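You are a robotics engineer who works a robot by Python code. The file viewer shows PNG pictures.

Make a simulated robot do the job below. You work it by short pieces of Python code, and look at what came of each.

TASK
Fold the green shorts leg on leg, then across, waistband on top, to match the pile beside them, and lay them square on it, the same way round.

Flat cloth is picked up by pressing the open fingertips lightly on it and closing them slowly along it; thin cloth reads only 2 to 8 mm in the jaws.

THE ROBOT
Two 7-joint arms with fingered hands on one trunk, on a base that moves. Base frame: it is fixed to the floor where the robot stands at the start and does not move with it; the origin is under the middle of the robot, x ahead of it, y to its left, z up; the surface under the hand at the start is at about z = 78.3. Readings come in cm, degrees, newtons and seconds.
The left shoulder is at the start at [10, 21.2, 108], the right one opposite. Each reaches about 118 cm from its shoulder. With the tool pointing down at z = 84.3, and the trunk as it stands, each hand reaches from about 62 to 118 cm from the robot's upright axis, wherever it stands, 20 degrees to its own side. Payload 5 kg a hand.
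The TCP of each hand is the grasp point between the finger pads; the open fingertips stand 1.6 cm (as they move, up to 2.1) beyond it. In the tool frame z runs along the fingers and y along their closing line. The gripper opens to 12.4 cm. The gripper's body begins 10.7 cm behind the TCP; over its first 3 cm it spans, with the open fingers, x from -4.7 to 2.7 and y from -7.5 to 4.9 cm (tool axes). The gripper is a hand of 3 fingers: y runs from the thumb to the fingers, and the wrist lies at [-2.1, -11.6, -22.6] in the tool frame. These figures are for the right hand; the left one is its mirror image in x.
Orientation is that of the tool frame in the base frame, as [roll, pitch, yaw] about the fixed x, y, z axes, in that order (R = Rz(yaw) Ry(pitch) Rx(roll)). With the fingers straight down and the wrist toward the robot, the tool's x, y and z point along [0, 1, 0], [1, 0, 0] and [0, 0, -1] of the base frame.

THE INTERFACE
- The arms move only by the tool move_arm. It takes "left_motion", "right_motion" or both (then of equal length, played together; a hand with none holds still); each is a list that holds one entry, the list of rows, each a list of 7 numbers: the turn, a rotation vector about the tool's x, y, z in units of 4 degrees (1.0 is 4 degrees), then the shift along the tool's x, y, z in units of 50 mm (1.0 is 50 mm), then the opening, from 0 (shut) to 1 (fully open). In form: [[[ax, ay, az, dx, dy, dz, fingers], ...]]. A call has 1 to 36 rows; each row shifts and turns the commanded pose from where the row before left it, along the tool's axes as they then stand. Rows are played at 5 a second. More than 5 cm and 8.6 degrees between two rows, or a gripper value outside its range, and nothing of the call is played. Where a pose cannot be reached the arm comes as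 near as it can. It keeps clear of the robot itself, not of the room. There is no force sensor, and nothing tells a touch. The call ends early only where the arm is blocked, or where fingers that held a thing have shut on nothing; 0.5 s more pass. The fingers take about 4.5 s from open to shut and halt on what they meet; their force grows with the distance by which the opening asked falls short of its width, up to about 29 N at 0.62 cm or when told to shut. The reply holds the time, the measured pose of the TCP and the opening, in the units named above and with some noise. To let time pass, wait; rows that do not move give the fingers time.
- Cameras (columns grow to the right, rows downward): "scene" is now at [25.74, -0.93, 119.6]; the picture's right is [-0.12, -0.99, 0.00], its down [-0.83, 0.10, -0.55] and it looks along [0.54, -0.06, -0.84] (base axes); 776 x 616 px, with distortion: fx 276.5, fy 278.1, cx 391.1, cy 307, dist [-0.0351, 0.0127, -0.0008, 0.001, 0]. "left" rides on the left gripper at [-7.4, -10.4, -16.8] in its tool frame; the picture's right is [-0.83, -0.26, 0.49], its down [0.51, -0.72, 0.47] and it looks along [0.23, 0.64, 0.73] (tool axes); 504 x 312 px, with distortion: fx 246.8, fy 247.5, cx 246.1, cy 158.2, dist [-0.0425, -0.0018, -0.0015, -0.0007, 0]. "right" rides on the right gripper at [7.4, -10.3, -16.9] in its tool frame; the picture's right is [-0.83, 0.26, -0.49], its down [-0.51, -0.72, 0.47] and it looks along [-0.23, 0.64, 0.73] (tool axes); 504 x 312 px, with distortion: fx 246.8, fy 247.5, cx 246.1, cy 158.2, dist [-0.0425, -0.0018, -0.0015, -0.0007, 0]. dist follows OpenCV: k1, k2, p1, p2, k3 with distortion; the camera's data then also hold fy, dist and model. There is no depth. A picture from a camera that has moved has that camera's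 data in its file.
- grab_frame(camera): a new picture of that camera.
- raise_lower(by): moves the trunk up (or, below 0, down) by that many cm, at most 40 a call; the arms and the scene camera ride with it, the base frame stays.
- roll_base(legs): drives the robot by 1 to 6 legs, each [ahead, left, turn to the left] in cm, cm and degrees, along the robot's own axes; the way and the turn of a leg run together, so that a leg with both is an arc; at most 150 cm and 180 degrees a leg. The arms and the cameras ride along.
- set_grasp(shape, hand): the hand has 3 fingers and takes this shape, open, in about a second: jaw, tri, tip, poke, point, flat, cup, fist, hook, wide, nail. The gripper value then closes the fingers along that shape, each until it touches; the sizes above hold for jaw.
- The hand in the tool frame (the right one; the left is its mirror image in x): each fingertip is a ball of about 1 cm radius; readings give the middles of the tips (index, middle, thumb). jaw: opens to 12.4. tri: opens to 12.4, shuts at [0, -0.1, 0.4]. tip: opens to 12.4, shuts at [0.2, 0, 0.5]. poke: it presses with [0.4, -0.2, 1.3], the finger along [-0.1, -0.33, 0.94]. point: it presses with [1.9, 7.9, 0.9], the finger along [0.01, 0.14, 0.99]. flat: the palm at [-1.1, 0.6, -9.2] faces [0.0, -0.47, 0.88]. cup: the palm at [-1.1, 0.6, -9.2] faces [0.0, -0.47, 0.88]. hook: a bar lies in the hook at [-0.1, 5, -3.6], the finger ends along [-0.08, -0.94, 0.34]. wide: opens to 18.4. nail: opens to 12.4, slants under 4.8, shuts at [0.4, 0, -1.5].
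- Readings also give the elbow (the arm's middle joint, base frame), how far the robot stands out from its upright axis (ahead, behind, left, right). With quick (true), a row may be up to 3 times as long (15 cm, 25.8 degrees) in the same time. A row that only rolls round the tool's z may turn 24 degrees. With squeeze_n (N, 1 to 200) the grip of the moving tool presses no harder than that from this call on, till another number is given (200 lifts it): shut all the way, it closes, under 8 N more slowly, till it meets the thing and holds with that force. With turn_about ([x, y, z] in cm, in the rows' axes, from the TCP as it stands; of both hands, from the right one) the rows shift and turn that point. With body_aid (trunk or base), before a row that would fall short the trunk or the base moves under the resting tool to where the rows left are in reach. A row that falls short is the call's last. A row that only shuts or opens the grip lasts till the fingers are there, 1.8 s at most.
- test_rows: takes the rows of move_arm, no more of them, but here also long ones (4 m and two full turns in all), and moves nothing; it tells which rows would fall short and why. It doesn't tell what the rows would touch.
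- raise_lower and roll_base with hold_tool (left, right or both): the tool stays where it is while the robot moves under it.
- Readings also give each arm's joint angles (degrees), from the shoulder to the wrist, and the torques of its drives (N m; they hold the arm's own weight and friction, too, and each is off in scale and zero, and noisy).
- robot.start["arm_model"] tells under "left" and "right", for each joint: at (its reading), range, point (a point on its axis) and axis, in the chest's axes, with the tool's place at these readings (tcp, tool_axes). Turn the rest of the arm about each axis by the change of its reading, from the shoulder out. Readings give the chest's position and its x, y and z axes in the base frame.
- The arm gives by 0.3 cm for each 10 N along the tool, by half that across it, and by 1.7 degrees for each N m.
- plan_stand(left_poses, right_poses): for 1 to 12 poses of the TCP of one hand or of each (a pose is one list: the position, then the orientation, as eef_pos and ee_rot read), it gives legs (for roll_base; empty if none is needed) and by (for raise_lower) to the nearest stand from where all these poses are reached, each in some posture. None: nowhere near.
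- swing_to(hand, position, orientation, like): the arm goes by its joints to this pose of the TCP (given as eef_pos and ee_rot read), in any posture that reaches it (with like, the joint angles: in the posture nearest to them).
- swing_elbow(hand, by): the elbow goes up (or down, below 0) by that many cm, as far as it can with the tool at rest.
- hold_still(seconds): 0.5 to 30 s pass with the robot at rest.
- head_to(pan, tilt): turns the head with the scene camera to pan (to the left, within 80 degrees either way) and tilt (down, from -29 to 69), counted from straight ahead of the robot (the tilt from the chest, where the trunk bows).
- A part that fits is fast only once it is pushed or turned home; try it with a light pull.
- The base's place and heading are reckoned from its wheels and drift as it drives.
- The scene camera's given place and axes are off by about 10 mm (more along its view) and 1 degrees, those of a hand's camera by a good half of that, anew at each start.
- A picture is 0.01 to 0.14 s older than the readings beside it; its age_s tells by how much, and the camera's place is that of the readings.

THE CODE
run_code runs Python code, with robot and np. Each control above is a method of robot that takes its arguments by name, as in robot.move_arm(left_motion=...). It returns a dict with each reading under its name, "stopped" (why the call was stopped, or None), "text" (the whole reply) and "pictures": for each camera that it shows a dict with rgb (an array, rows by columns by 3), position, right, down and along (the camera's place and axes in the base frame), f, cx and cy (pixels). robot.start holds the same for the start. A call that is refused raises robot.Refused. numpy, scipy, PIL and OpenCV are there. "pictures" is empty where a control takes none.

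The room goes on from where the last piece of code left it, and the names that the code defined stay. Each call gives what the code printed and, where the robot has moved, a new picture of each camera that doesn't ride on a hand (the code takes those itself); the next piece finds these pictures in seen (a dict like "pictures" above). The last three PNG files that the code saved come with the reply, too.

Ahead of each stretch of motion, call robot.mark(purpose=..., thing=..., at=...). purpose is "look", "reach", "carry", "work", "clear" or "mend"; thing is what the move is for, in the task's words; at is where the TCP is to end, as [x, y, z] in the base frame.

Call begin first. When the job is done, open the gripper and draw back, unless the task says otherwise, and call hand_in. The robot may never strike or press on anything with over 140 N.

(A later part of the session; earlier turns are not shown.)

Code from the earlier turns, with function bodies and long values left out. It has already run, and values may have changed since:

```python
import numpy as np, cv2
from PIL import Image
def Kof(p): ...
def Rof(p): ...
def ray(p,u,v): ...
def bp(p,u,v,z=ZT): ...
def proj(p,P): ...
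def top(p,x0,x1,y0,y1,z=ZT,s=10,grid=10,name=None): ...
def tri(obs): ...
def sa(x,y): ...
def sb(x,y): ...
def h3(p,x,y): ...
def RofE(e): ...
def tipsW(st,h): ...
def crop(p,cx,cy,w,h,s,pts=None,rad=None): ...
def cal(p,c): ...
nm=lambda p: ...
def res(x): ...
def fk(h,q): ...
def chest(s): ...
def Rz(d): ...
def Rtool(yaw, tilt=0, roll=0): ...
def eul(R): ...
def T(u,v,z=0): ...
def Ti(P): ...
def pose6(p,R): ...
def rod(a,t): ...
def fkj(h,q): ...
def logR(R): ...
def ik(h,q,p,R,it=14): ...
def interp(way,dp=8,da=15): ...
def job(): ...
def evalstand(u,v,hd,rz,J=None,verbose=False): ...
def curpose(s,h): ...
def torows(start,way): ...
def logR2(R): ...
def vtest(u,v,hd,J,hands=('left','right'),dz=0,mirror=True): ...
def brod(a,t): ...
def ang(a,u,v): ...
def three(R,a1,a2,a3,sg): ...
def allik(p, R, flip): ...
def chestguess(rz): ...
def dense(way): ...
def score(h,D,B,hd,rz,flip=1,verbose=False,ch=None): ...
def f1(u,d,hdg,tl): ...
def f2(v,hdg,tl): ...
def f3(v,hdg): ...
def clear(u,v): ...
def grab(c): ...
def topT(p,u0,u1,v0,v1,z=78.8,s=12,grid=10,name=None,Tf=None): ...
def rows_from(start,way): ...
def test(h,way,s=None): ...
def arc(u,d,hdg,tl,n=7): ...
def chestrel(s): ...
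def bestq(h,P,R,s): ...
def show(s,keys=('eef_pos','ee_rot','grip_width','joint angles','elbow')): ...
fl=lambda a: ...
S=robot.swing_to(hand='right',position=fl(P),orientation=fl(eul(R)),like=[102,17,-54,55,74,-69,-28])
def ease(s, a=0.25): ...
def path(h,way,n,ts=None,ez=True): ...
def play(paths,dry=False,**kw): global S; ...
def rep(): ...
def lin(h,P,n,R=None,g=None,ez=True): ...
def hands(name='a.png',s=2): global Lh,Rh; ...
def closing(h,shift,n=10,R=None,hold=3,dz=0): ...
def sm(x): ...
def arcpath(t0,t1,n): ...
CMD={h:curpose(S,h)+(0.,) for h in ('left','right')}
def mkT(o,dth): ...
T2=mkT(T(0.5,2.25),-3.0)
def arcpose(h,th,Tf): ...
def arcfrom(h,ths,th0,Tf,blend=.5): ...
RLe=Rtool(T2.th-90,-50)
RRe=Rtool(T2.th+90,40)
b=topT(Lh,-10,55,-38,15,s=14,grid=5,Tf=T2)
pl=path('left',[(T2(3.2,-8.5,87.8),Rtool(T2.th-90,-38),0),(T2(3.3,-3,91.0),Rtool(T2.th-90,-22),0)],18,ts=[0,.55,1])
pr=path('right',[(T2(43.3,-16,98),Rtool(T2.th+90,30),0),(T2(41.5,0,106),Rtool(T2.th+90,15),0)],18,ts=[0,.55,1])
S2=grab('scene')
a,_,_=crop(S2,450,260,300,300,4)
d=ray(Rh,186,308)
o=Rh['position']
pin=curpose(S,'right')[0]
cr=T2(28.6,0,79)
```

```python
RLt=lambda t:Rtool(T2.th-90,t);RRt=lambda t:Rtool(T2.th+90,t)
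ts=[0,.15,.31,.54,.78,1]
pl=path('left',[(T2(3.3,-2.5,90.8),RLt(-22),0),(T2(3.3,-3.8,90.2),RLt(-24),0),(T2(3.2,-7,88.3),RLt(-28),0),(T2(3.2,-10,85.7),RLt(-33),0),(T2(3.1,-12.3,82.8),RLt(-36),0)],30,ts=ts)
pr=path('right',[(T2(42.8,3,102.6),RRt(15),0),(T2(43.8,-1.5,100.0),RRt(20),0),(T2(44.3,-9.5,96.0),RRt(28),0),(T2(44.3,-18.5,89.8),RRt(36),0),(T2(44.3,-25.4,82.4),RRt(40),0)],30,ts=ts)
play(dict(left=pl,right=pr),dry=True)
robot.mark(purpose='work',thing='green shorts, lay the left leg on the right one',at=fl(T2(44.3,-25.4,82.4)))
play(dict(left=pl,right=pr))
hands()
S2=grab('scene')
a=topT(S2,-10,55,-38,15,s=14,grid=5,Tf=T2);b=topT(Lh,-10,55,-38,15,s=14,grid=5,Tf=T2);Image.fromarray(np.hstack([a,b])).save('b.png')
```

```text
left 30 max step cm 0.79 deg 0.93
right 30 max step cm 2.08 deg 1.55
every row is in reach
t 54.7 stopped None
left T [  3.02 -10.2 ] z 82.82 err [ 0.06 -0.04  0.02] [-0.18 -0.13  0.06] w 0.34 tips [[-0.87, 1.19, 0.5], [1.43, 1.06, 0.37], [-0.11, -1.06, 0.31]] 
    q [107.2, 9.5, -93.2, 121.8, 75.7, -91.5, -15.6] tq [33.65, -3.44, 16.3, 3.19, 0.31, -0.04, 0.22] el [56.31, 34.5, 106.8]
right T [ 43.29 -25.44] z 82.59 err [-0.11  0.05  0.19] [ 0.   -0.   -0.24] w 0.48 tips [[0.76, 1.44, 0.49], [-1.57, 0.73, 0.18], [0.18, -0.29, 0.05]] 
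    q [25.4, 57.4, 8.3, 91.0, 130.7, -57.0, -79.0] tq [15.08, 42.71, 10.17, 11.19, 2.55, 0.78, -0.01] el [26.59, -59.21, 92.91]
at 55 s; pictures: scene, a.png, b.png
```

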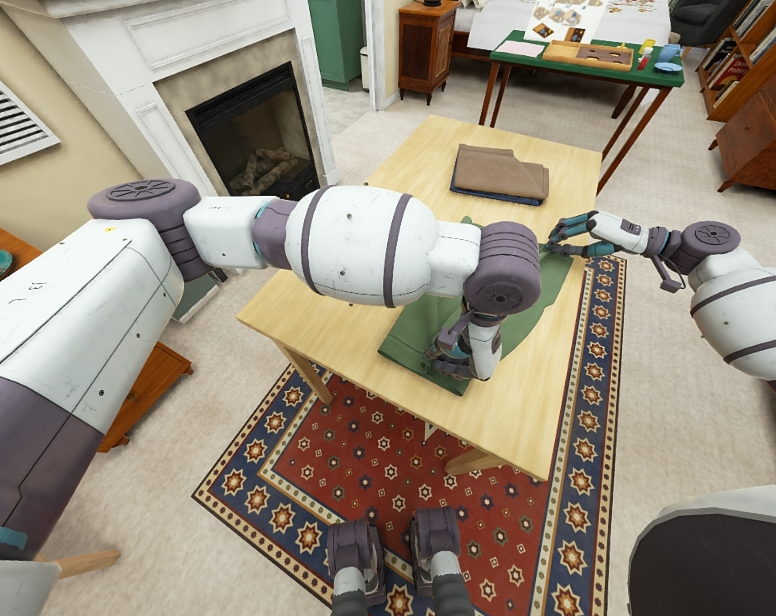

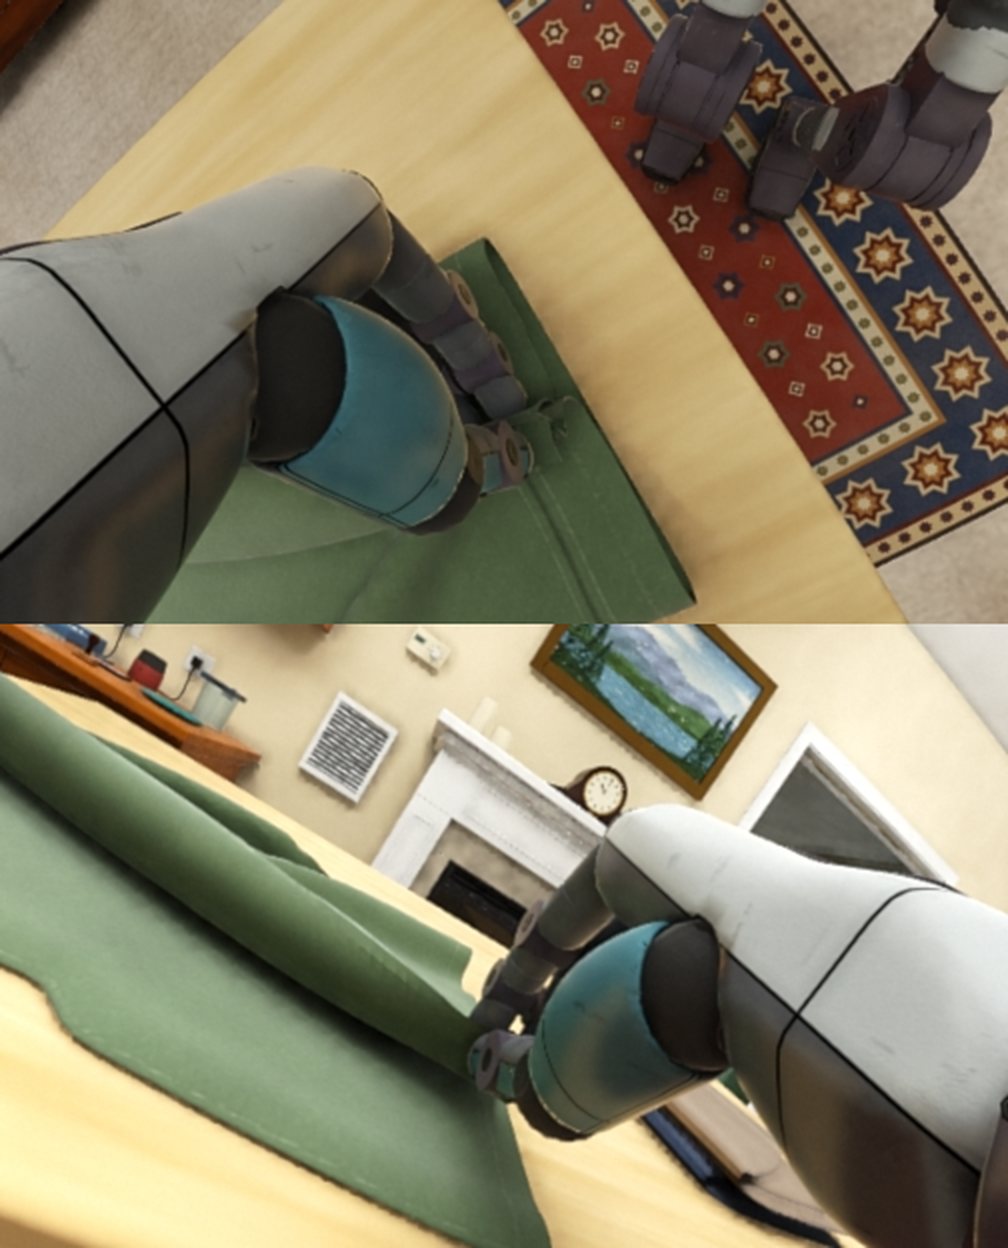

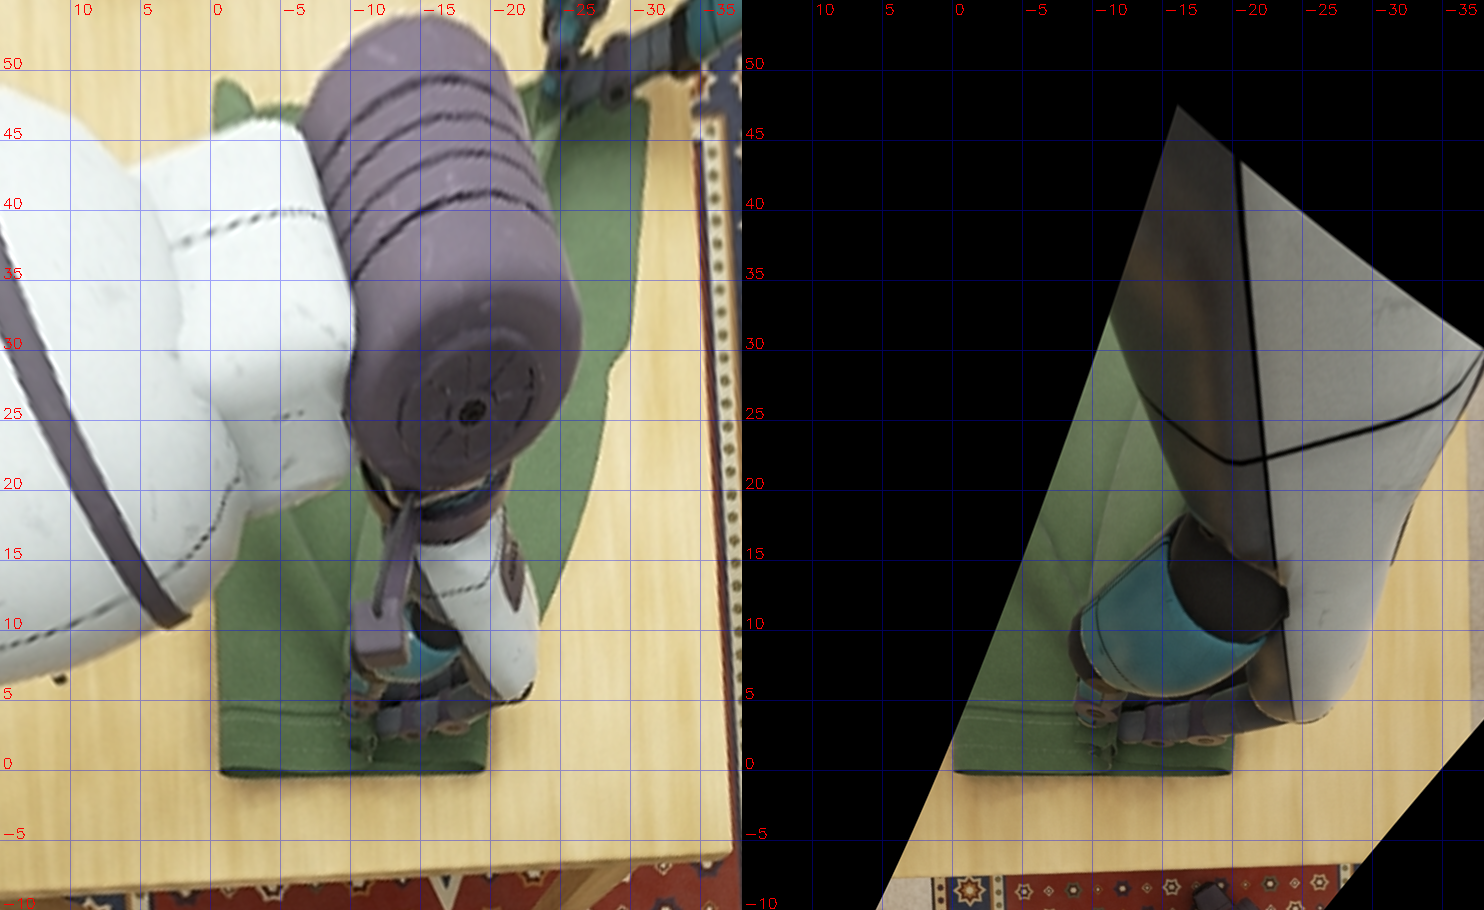

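```python
robot.mark(purpose='clear',thing='green shorts, waistband corner',at=fl(T2(3.5,-13.5,83.8)))
pl=path('left',[(T2(3.3,-12.8,83.4),RLt(-20),3/12.4),(T2(3.5,-13.3,83.8),RLt(0),6/12.4)],10)
play(dict(left=pl))
hands()
S2=grab('scene')
a=topT(S2,-10,55,-38,15,s=14,grid=5,Tf=T2);b=topT(Lh,-10,55,-38,15,s=14,grid=5,Tf=T2);Image.fromarray(np.hstack([a,b])).save('b.png')
a,_,_=crop(S2,470,310,220,200,6);Image.fromarray(a).save('c.png')
```

```text
t 57.7 stopped None
left T [  3.32 -11.25] z 83.78 err [ 0.   -0.04 -0.02] [-0.    0.    0.06] w 4.97 tips [[-0.83, 3.66, 0.53], [1.64, 3.63, 0.52], [0.07, -3.7, 0.32]] 
    q [94.8, 25.0, -79.7, 121.8, 90.5, -70.8, -36.9] tq [33.35, -2.43, 15.48, 4.5, 0.64, 0.73, 0.3] el [48.49, 46.0, 99.11]
right T [ 43.33 -25.49] z 82.49 err [-0.1  -0.01  0.09] [-0.09  0.05 -0.24] w 0.48 tips [[0.76, 1.44, 0.49], [-1.57, 0.73, 0.18], [0.18, -0.29, 0.05]] 
    q [25.5, 57.4, 8.2, 90.9, 130.7, -57.0, -79.0] tq [15.29, 43.39, 10.28, 11.54, 2.65, 0.57, -0.04] el [26.61, -59.2, 92.8]
at 59 s; pictures: scene, a.png, b.png, c.png
```

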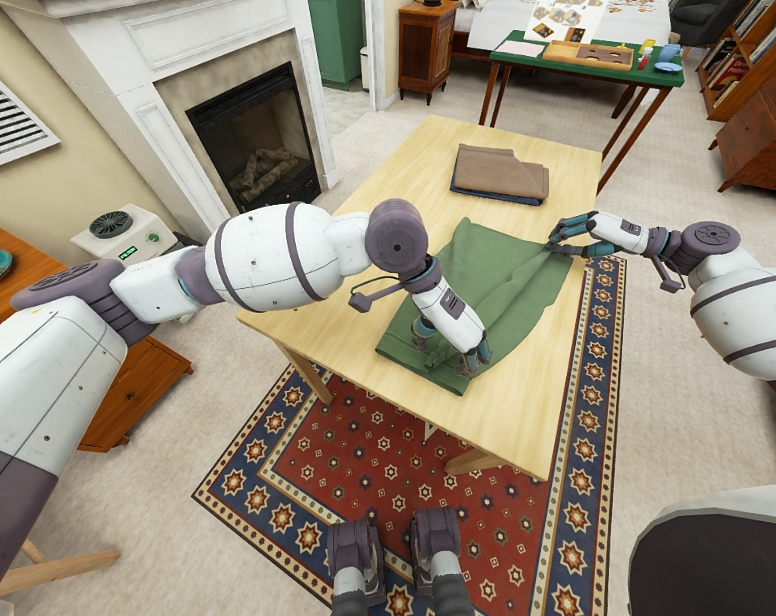

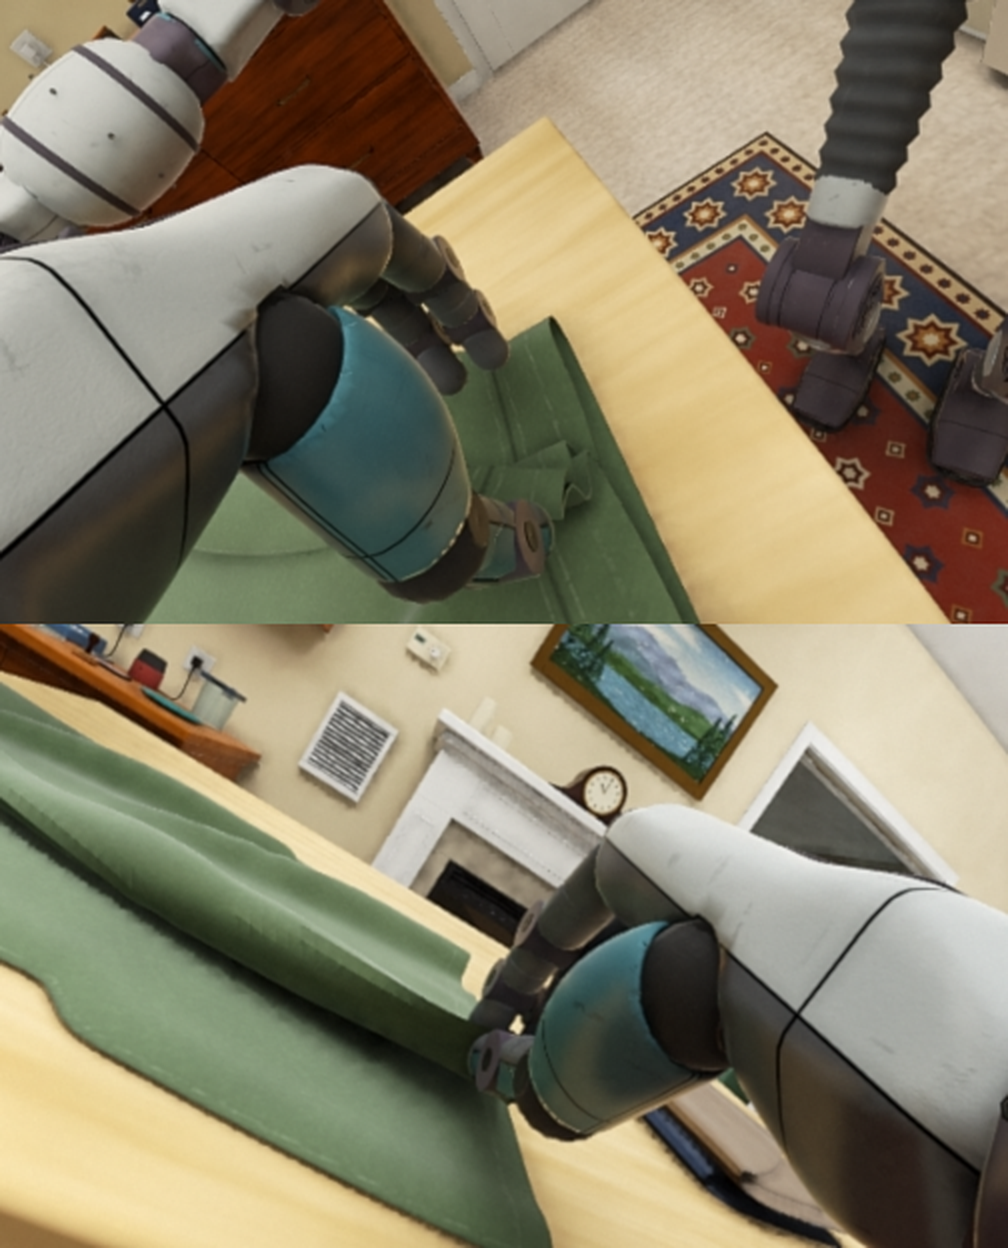

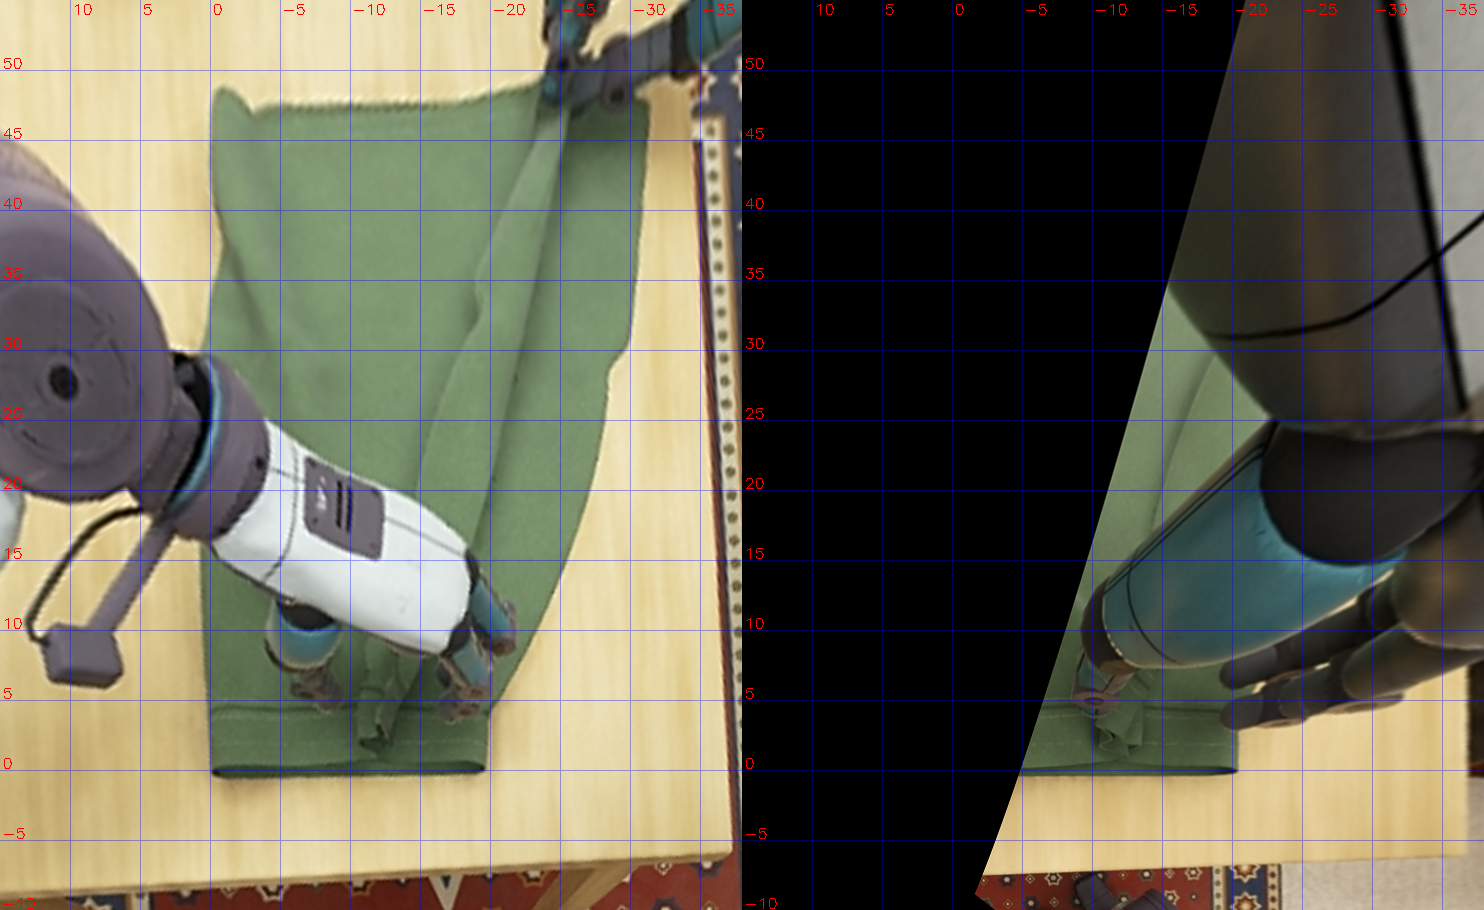

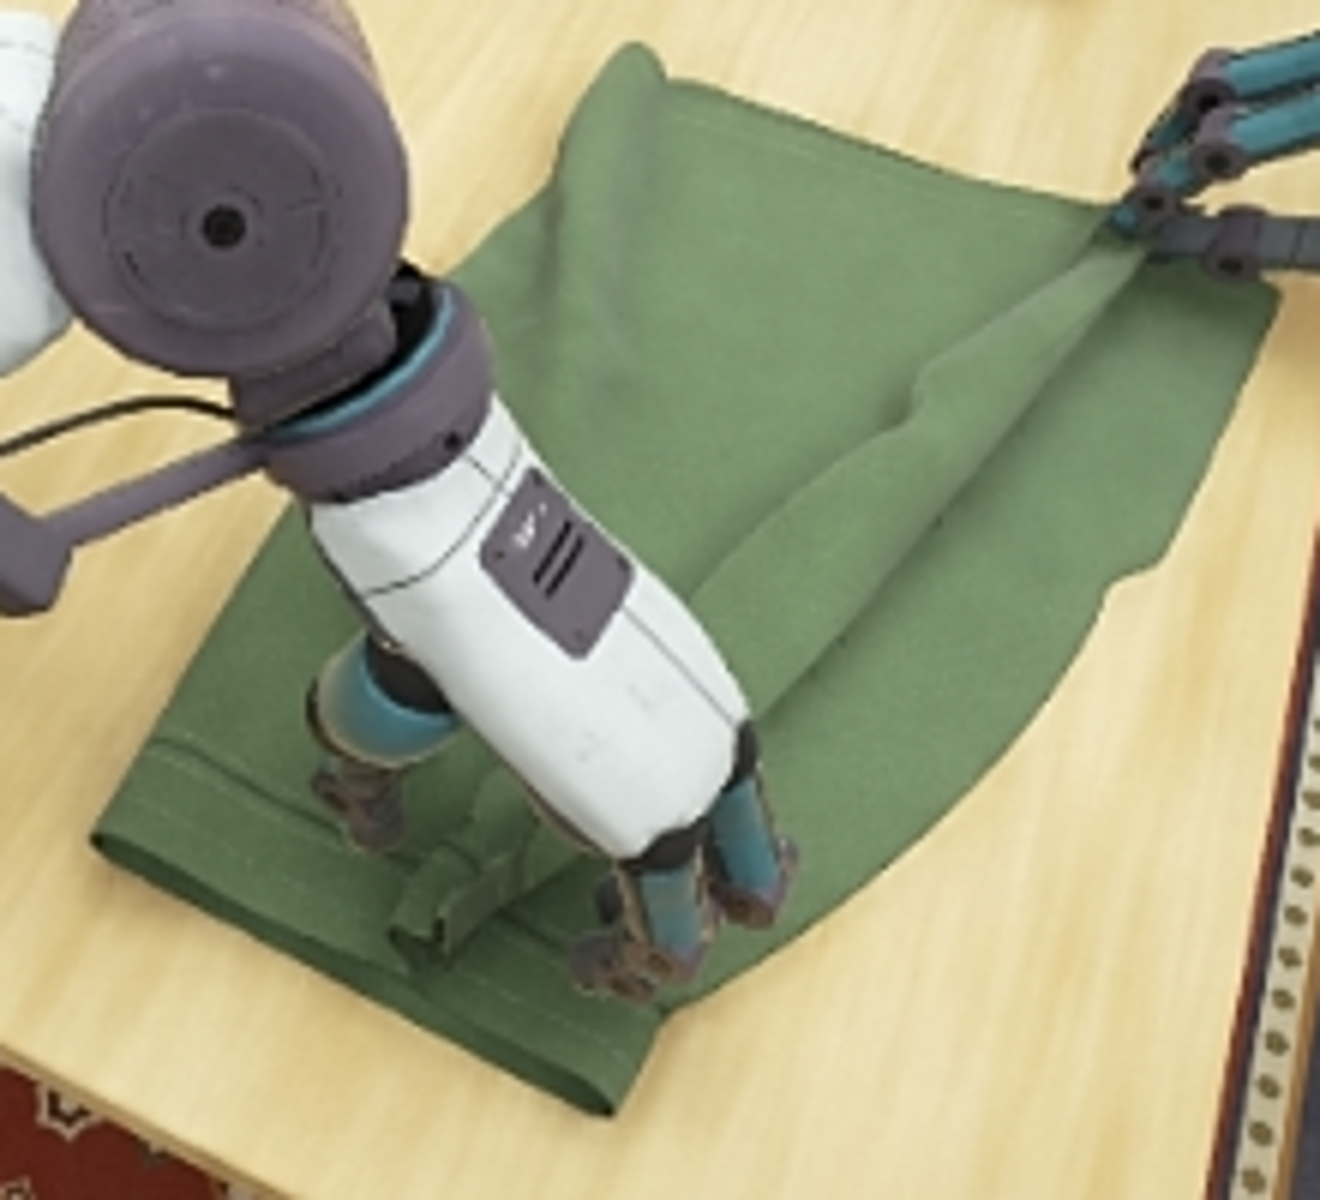

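```python
def avg(c,n=6):
    ps=[grab(c) for _ in range(n)];q=dict(ps[0]);q['rgb']=np.mean([p['rgb'].astype(float) for p in ps],0).round().astype(np.uint8);return q
def enh(im,lo=1,hi=99.5):
    a,b=np.percentile(im,lo),np.percentile(im,hi);return np.clip((im.astype(float)-a)/(b-a)*255,0,255).astype(np.uint8)
La=avg('left');Sa=avg('scene')
a,x0,y0=crop(La,275,243,70,70,14);print(x0,y0);a=enh(a,1,75);Image.fromarray(a).save('a.png')
a,x0,y0=crop(Sa,437,360,50,50,20);print(x0,y0);a=enh(a,1,75);Image.fromarray(a).save('b.png')
```

```text
240 208
412 335
at 59 s; pictures: a.png, b.png
```

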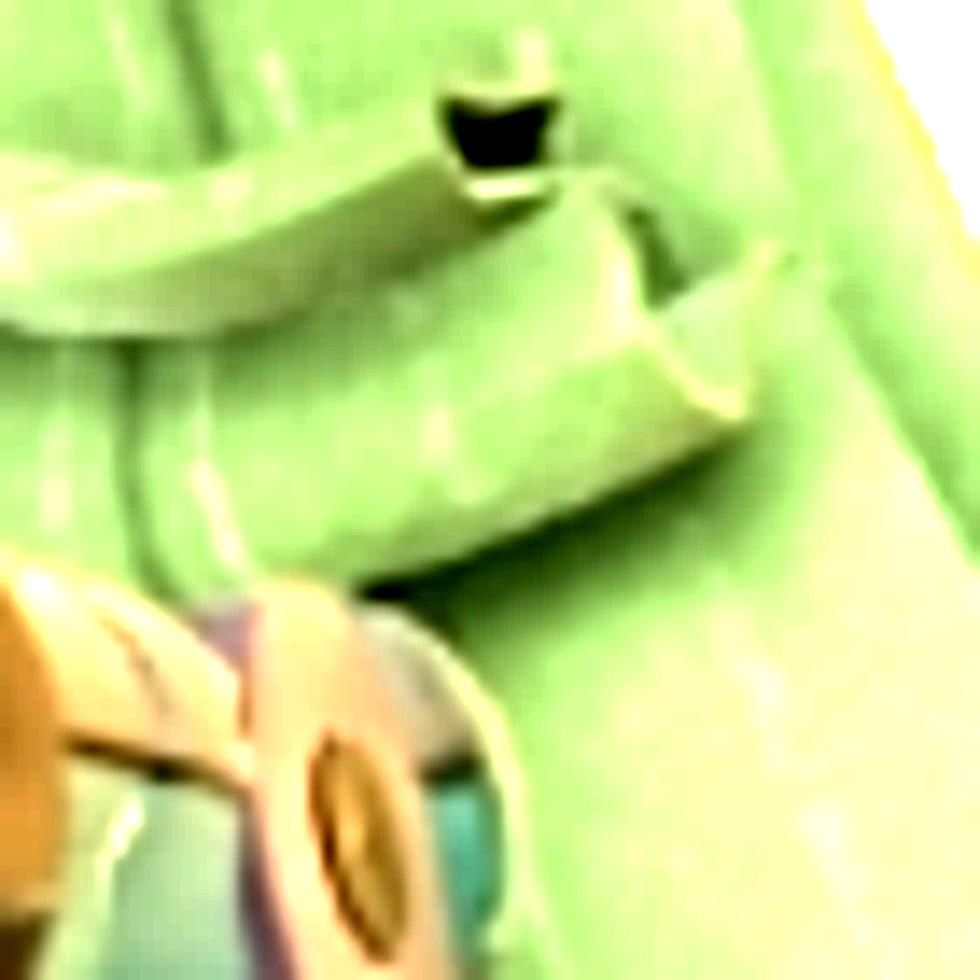

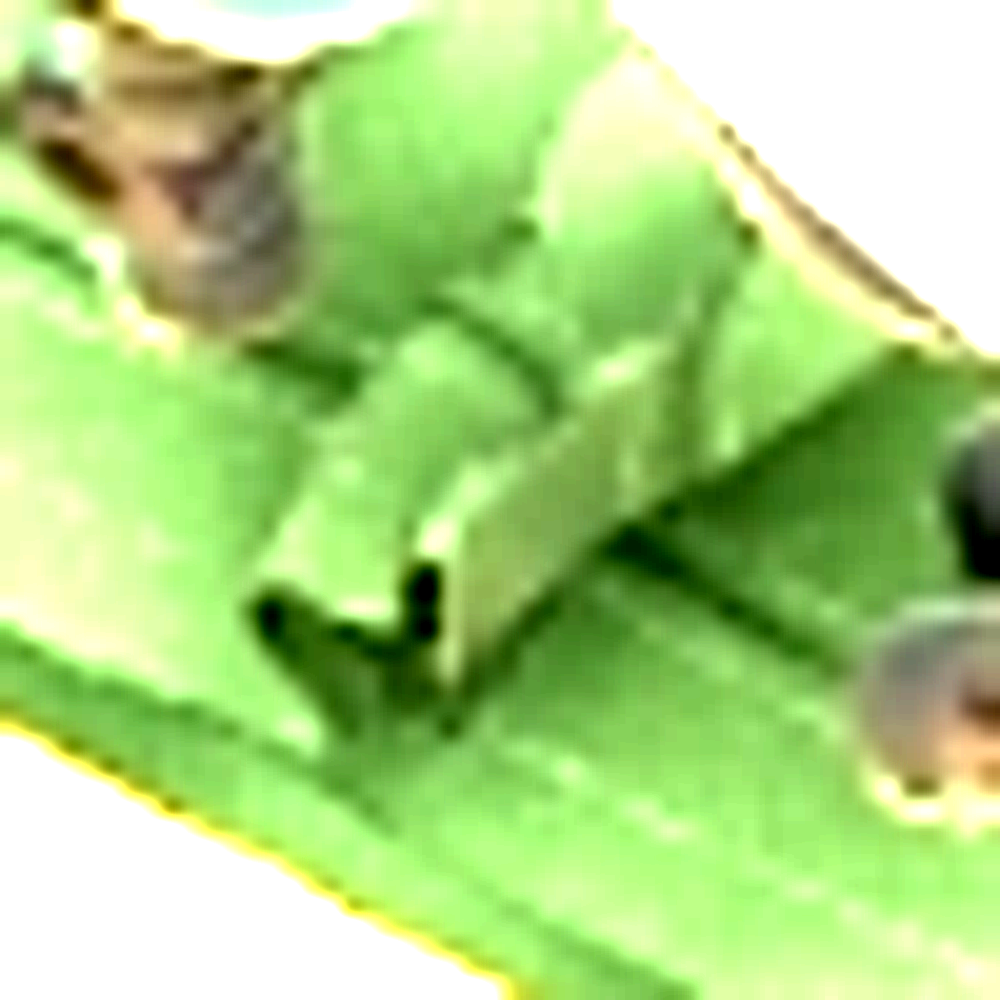

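```python
def tipoff(g,thumb): 
    y=np.interp(g*12.4,[0,4.15,6.2,12.4],[1.0,3.1,4.15,7.15]);return np.array([0,-y if thumb else y,0.42])
def attip(Ptip,R,g,thumb=True): return (Ptip-R@tipoff(g,thumb),R,g)
g=6.5/12.4
robot.mark(purpose='mend',thing='green shorts, turned-back outer edge of the top leg',at=fl(attip(T2(3.3,-15,81.2),RLt(10),g)[0]))
pl=path('left',[attip(T2(3.3,-8.3,81.5),RLt(9),g),attip(T2(3.3,-10.5,81.25),RLt(10),g),attip(T2(3.3,-15,81.25),RLt(10),g)],16,ts=[0,.3,.55,1])
pr=path('right',[(T2(44.2,-28.6,81.9),RRt(40),0)],16)
play(dict(left=pl,right=pr),dry=True)
play(dict(left=pl,right=pr))
def look(Tf=None,u0=-10,u1=55,v0=-38,v1=15,c=(470,310)):
    global S2
    hands();S2=avg('scene',3)
    topT(S2,u0,u1,v0,v1,s=16,grid=5,Tf=Tf or T2,name='b.png')
    a,_,_=crop(S2,*c,220,200,6);Image.fromarray(a).save('c.png')
look()
```

```text
left 16 max step cm 0.95 deg 2.50
right 16 max step cm 0.27 deg 0.00
every row is in reach
t 62.4 stopped None
left T [  2.82 -17.08] z 82.47 err [ 0.01 -0.04  0.06] [-0.14 -0.04 -0.04] w 6.43 tips [[-0.96, 4.27, 0.5], [1.55, 4.23, 0.45], [-0.03, -4.45, 0.29]] 
    q [88.8, 22.9, -79.2, 120.7, 91.4, -64.1, -39.6] tq [31.39, -3.12, 15.45, 5.83, 0.98, 1.18, 0.26] el [47.11, 44.11, 94.9]
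right T [ 43.01 -28.74] z 82.03 err [-0.17 -0.05  0.13] [-0.09  0.05 -0.24] w 0.48 tips [[0.76, 1.44, 0.49], [-1.57, 0.73, 0.18], [0.18, -0.29, 0.05]] 
    q [21.8, 57.1, 12.5, 89.8, 131.7, -60.0, -80.9] tq [12.72, 43.46, 9.98, 11.97, 2.91, 0.42, -0.02] el [25.0, -59.49, 92.9]
at 62 s; pictures: scene, a.png, b.png, c.png
```

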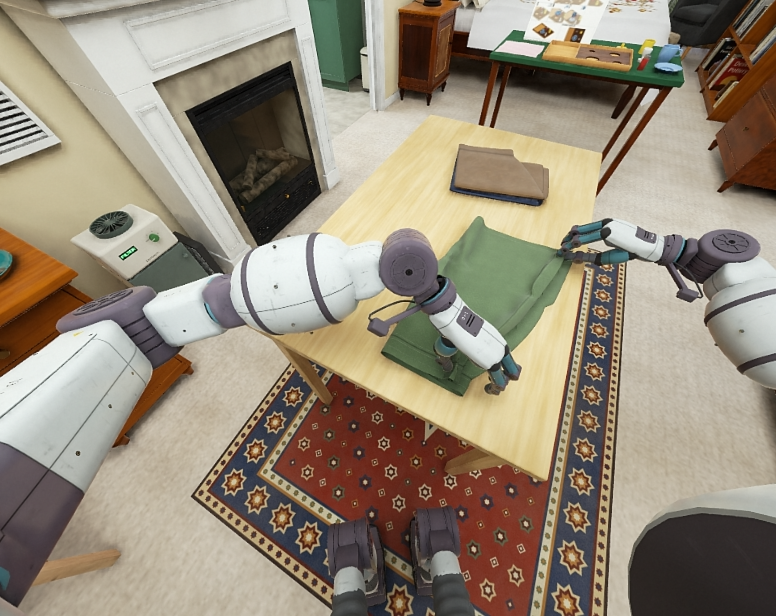

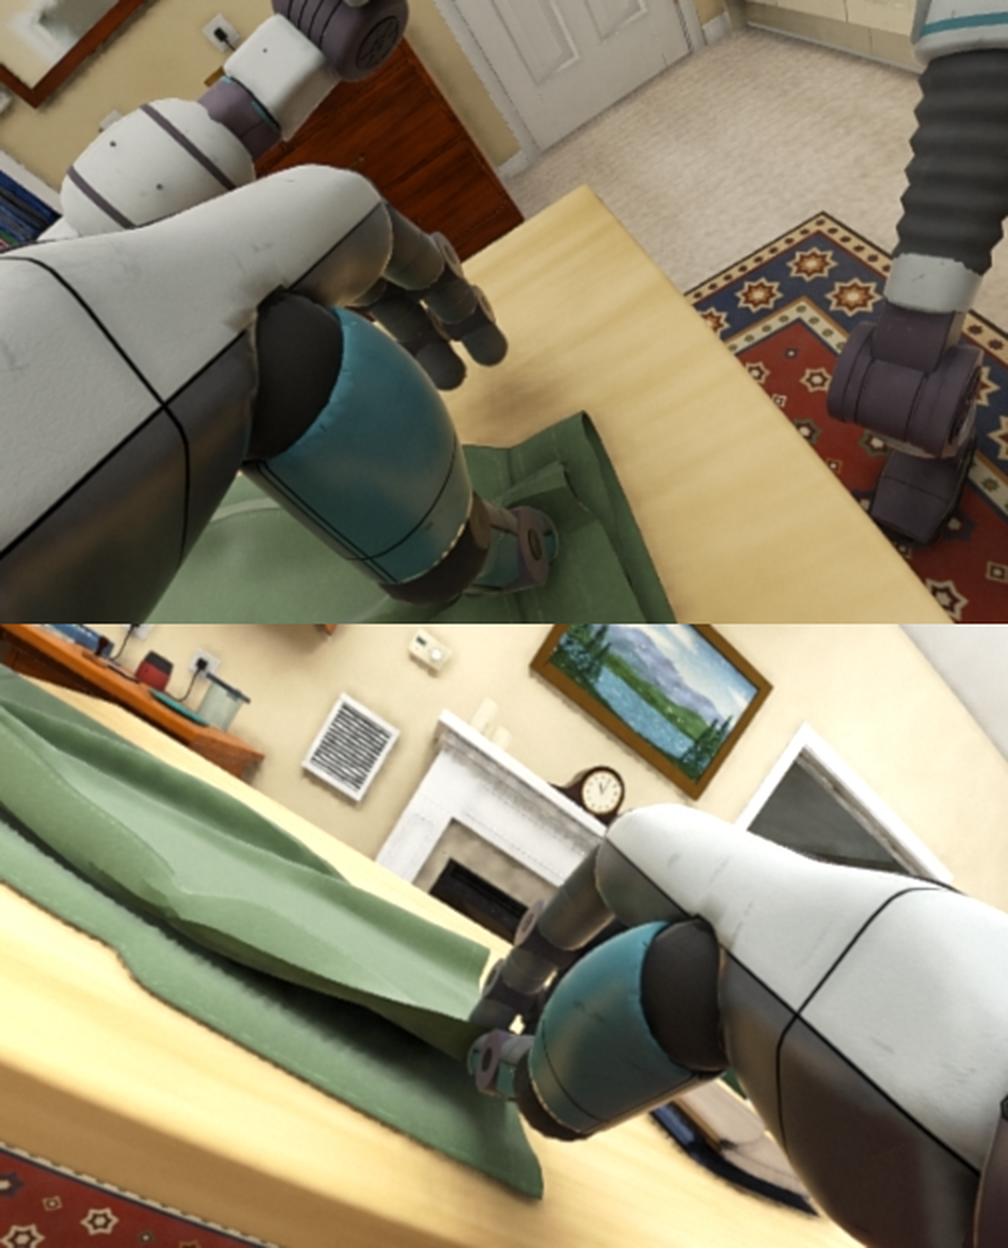

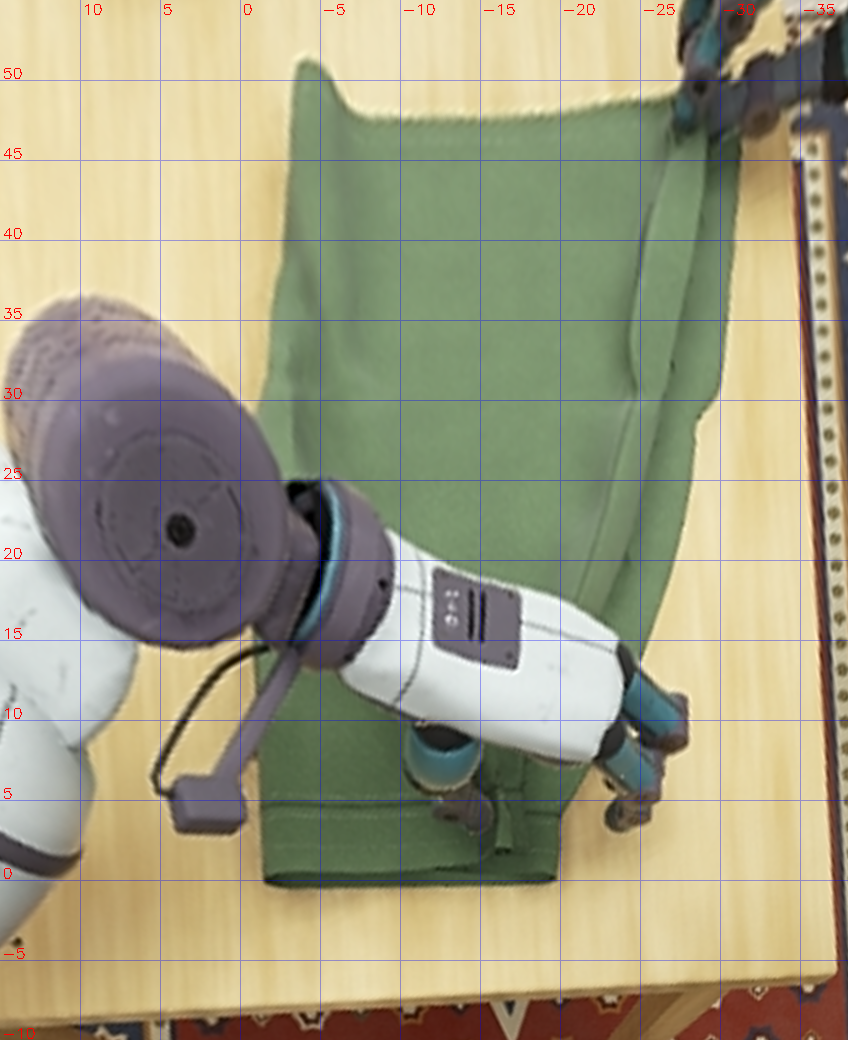

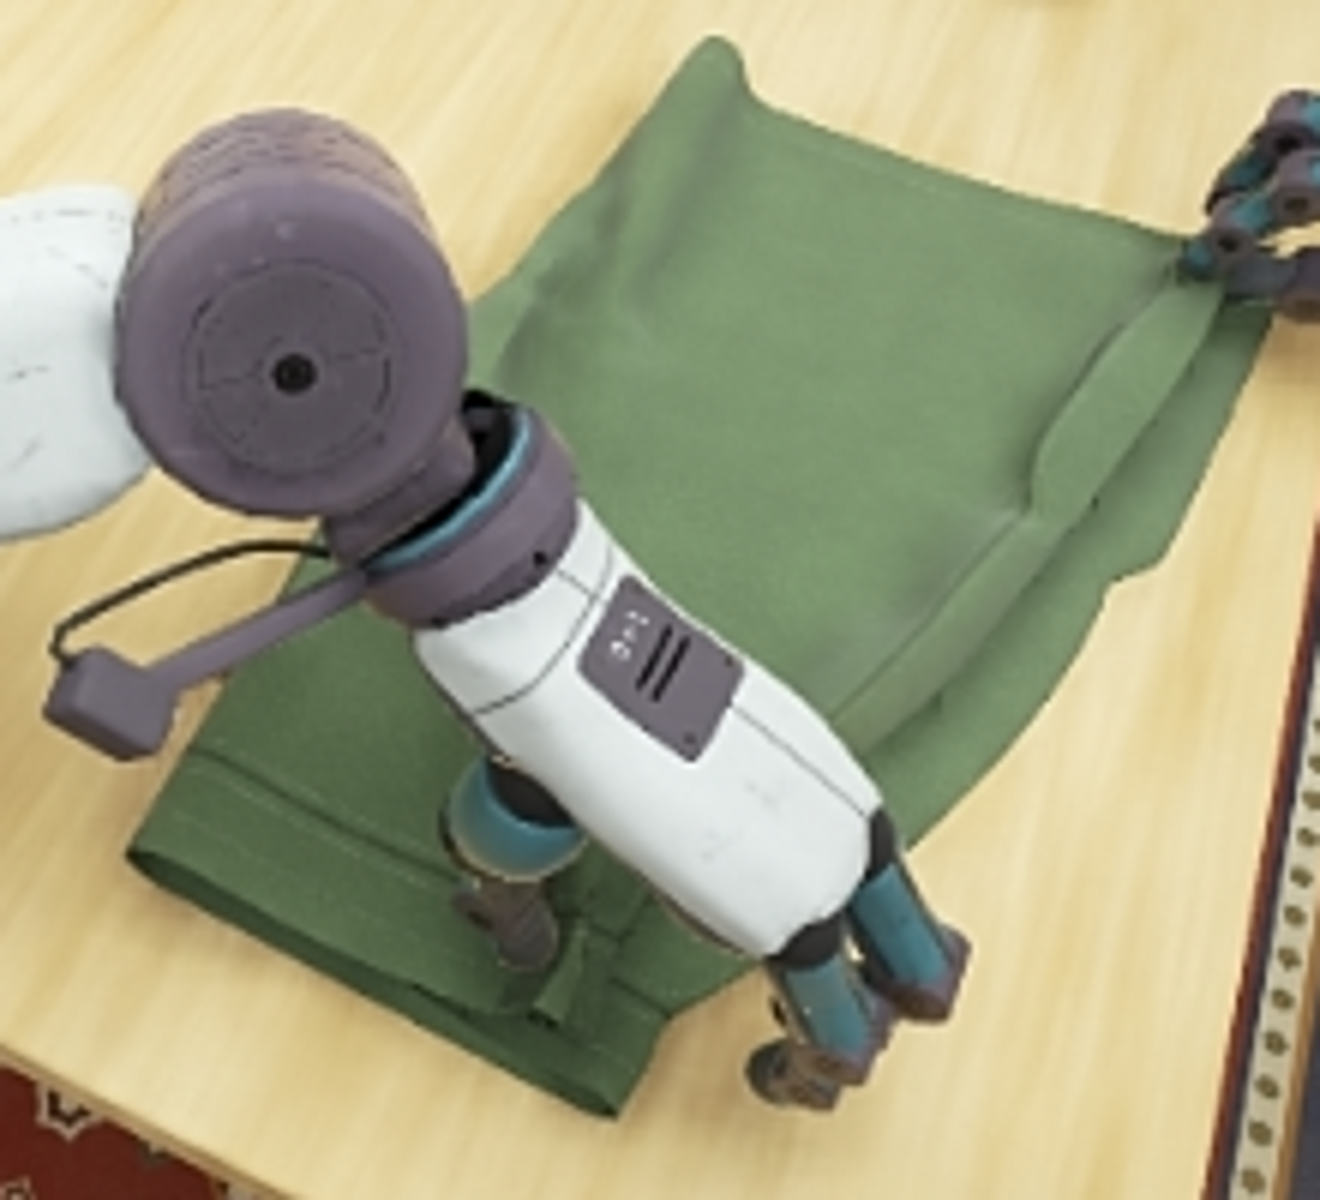

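```python
La=avg('left');Sa=avg('scene')
def enh(im,lo=25,hi=150): return np.clip((im.astype(float)-lo)/(hi-lo)*255,0,255).astype(np.uint8)
a,x0,y0=crop(La,270,245,80,80,10);print(x0,y0)
b,x0,y0=crop(Sa,450,368,50,50,16);print(x0,y0);Image.fromarray(enh(np.hstack([a,b]),20,130)).save('a.png')
```

```text
230 205
425 343
at 62 s; pictures: a.png
```

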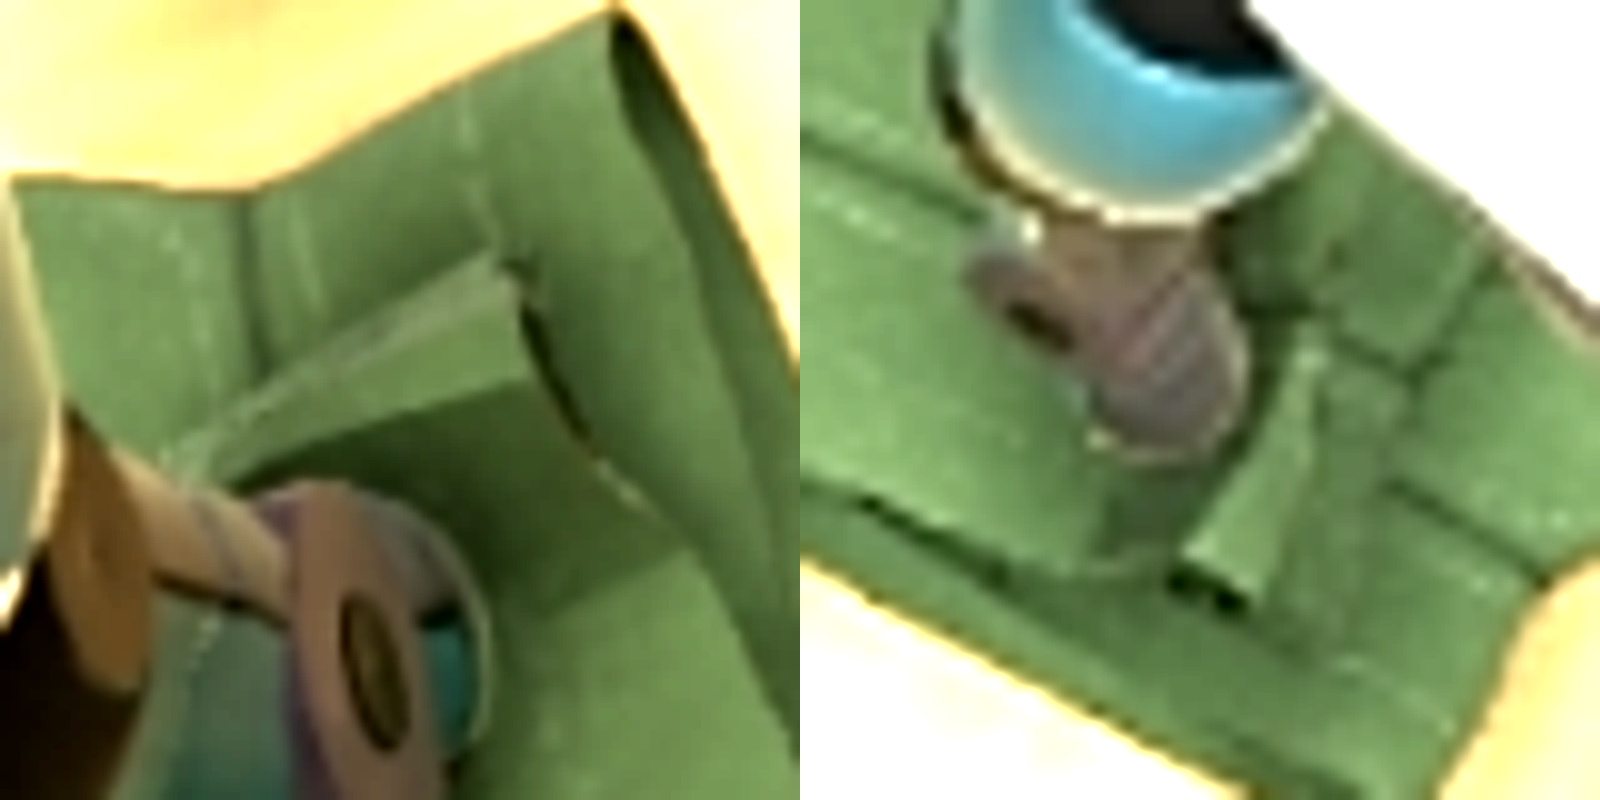

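```python
g=CMD['left'][2]
pl=path('left',[attip(T2(3.0,-15.8,82.2),RLt(10),g),attip(T2(3.0,-17.8,81.9),RLt(10),g),attip(T2(3.0,-18.6,80.7),RLt(10),g)],12)
play(dict(left=pl))
look()
```

```text
t 65.1 stopped None
left T [  2.38 -20.68] z 81.94 err [ 0.05 -0.07  0.08] [-0.09  0.05  0.06] w 6.43 tips [[-0.96, 4.27, 0.5], [1.55, 4.23, 0.45], [0.08, -4.29, 0.35]] 
    q [88.1, 19.5, -80.8, 120.9, 87.7, -63.3, -35.7] tq [29.78, -4.02, 14.75, 5.94, 0.64, 1.16, 0.38] el [47.91, 41.39, 93.8]
right T [ 43.01 -28.72] z 82.01 err [-0.16 -0.03  0.11] [-0.09  0.05 -0.24] w 0.48 tips [[0.76, 1.44, 0.49], [-1.57, 0.73, 0.18], [0.18, -0.29, 0.05]] 
    q [21.8, 57.1, 12.5, 89.8, 131.7, -60.0, -80.9] tq [13.57, 43.12, 10.05, 12.72, 2.73, 0.43, -0.1] el [25.0, -59.49, 92.9]
at 66 s; pictures: scene, a.png, b.png, c.png
```

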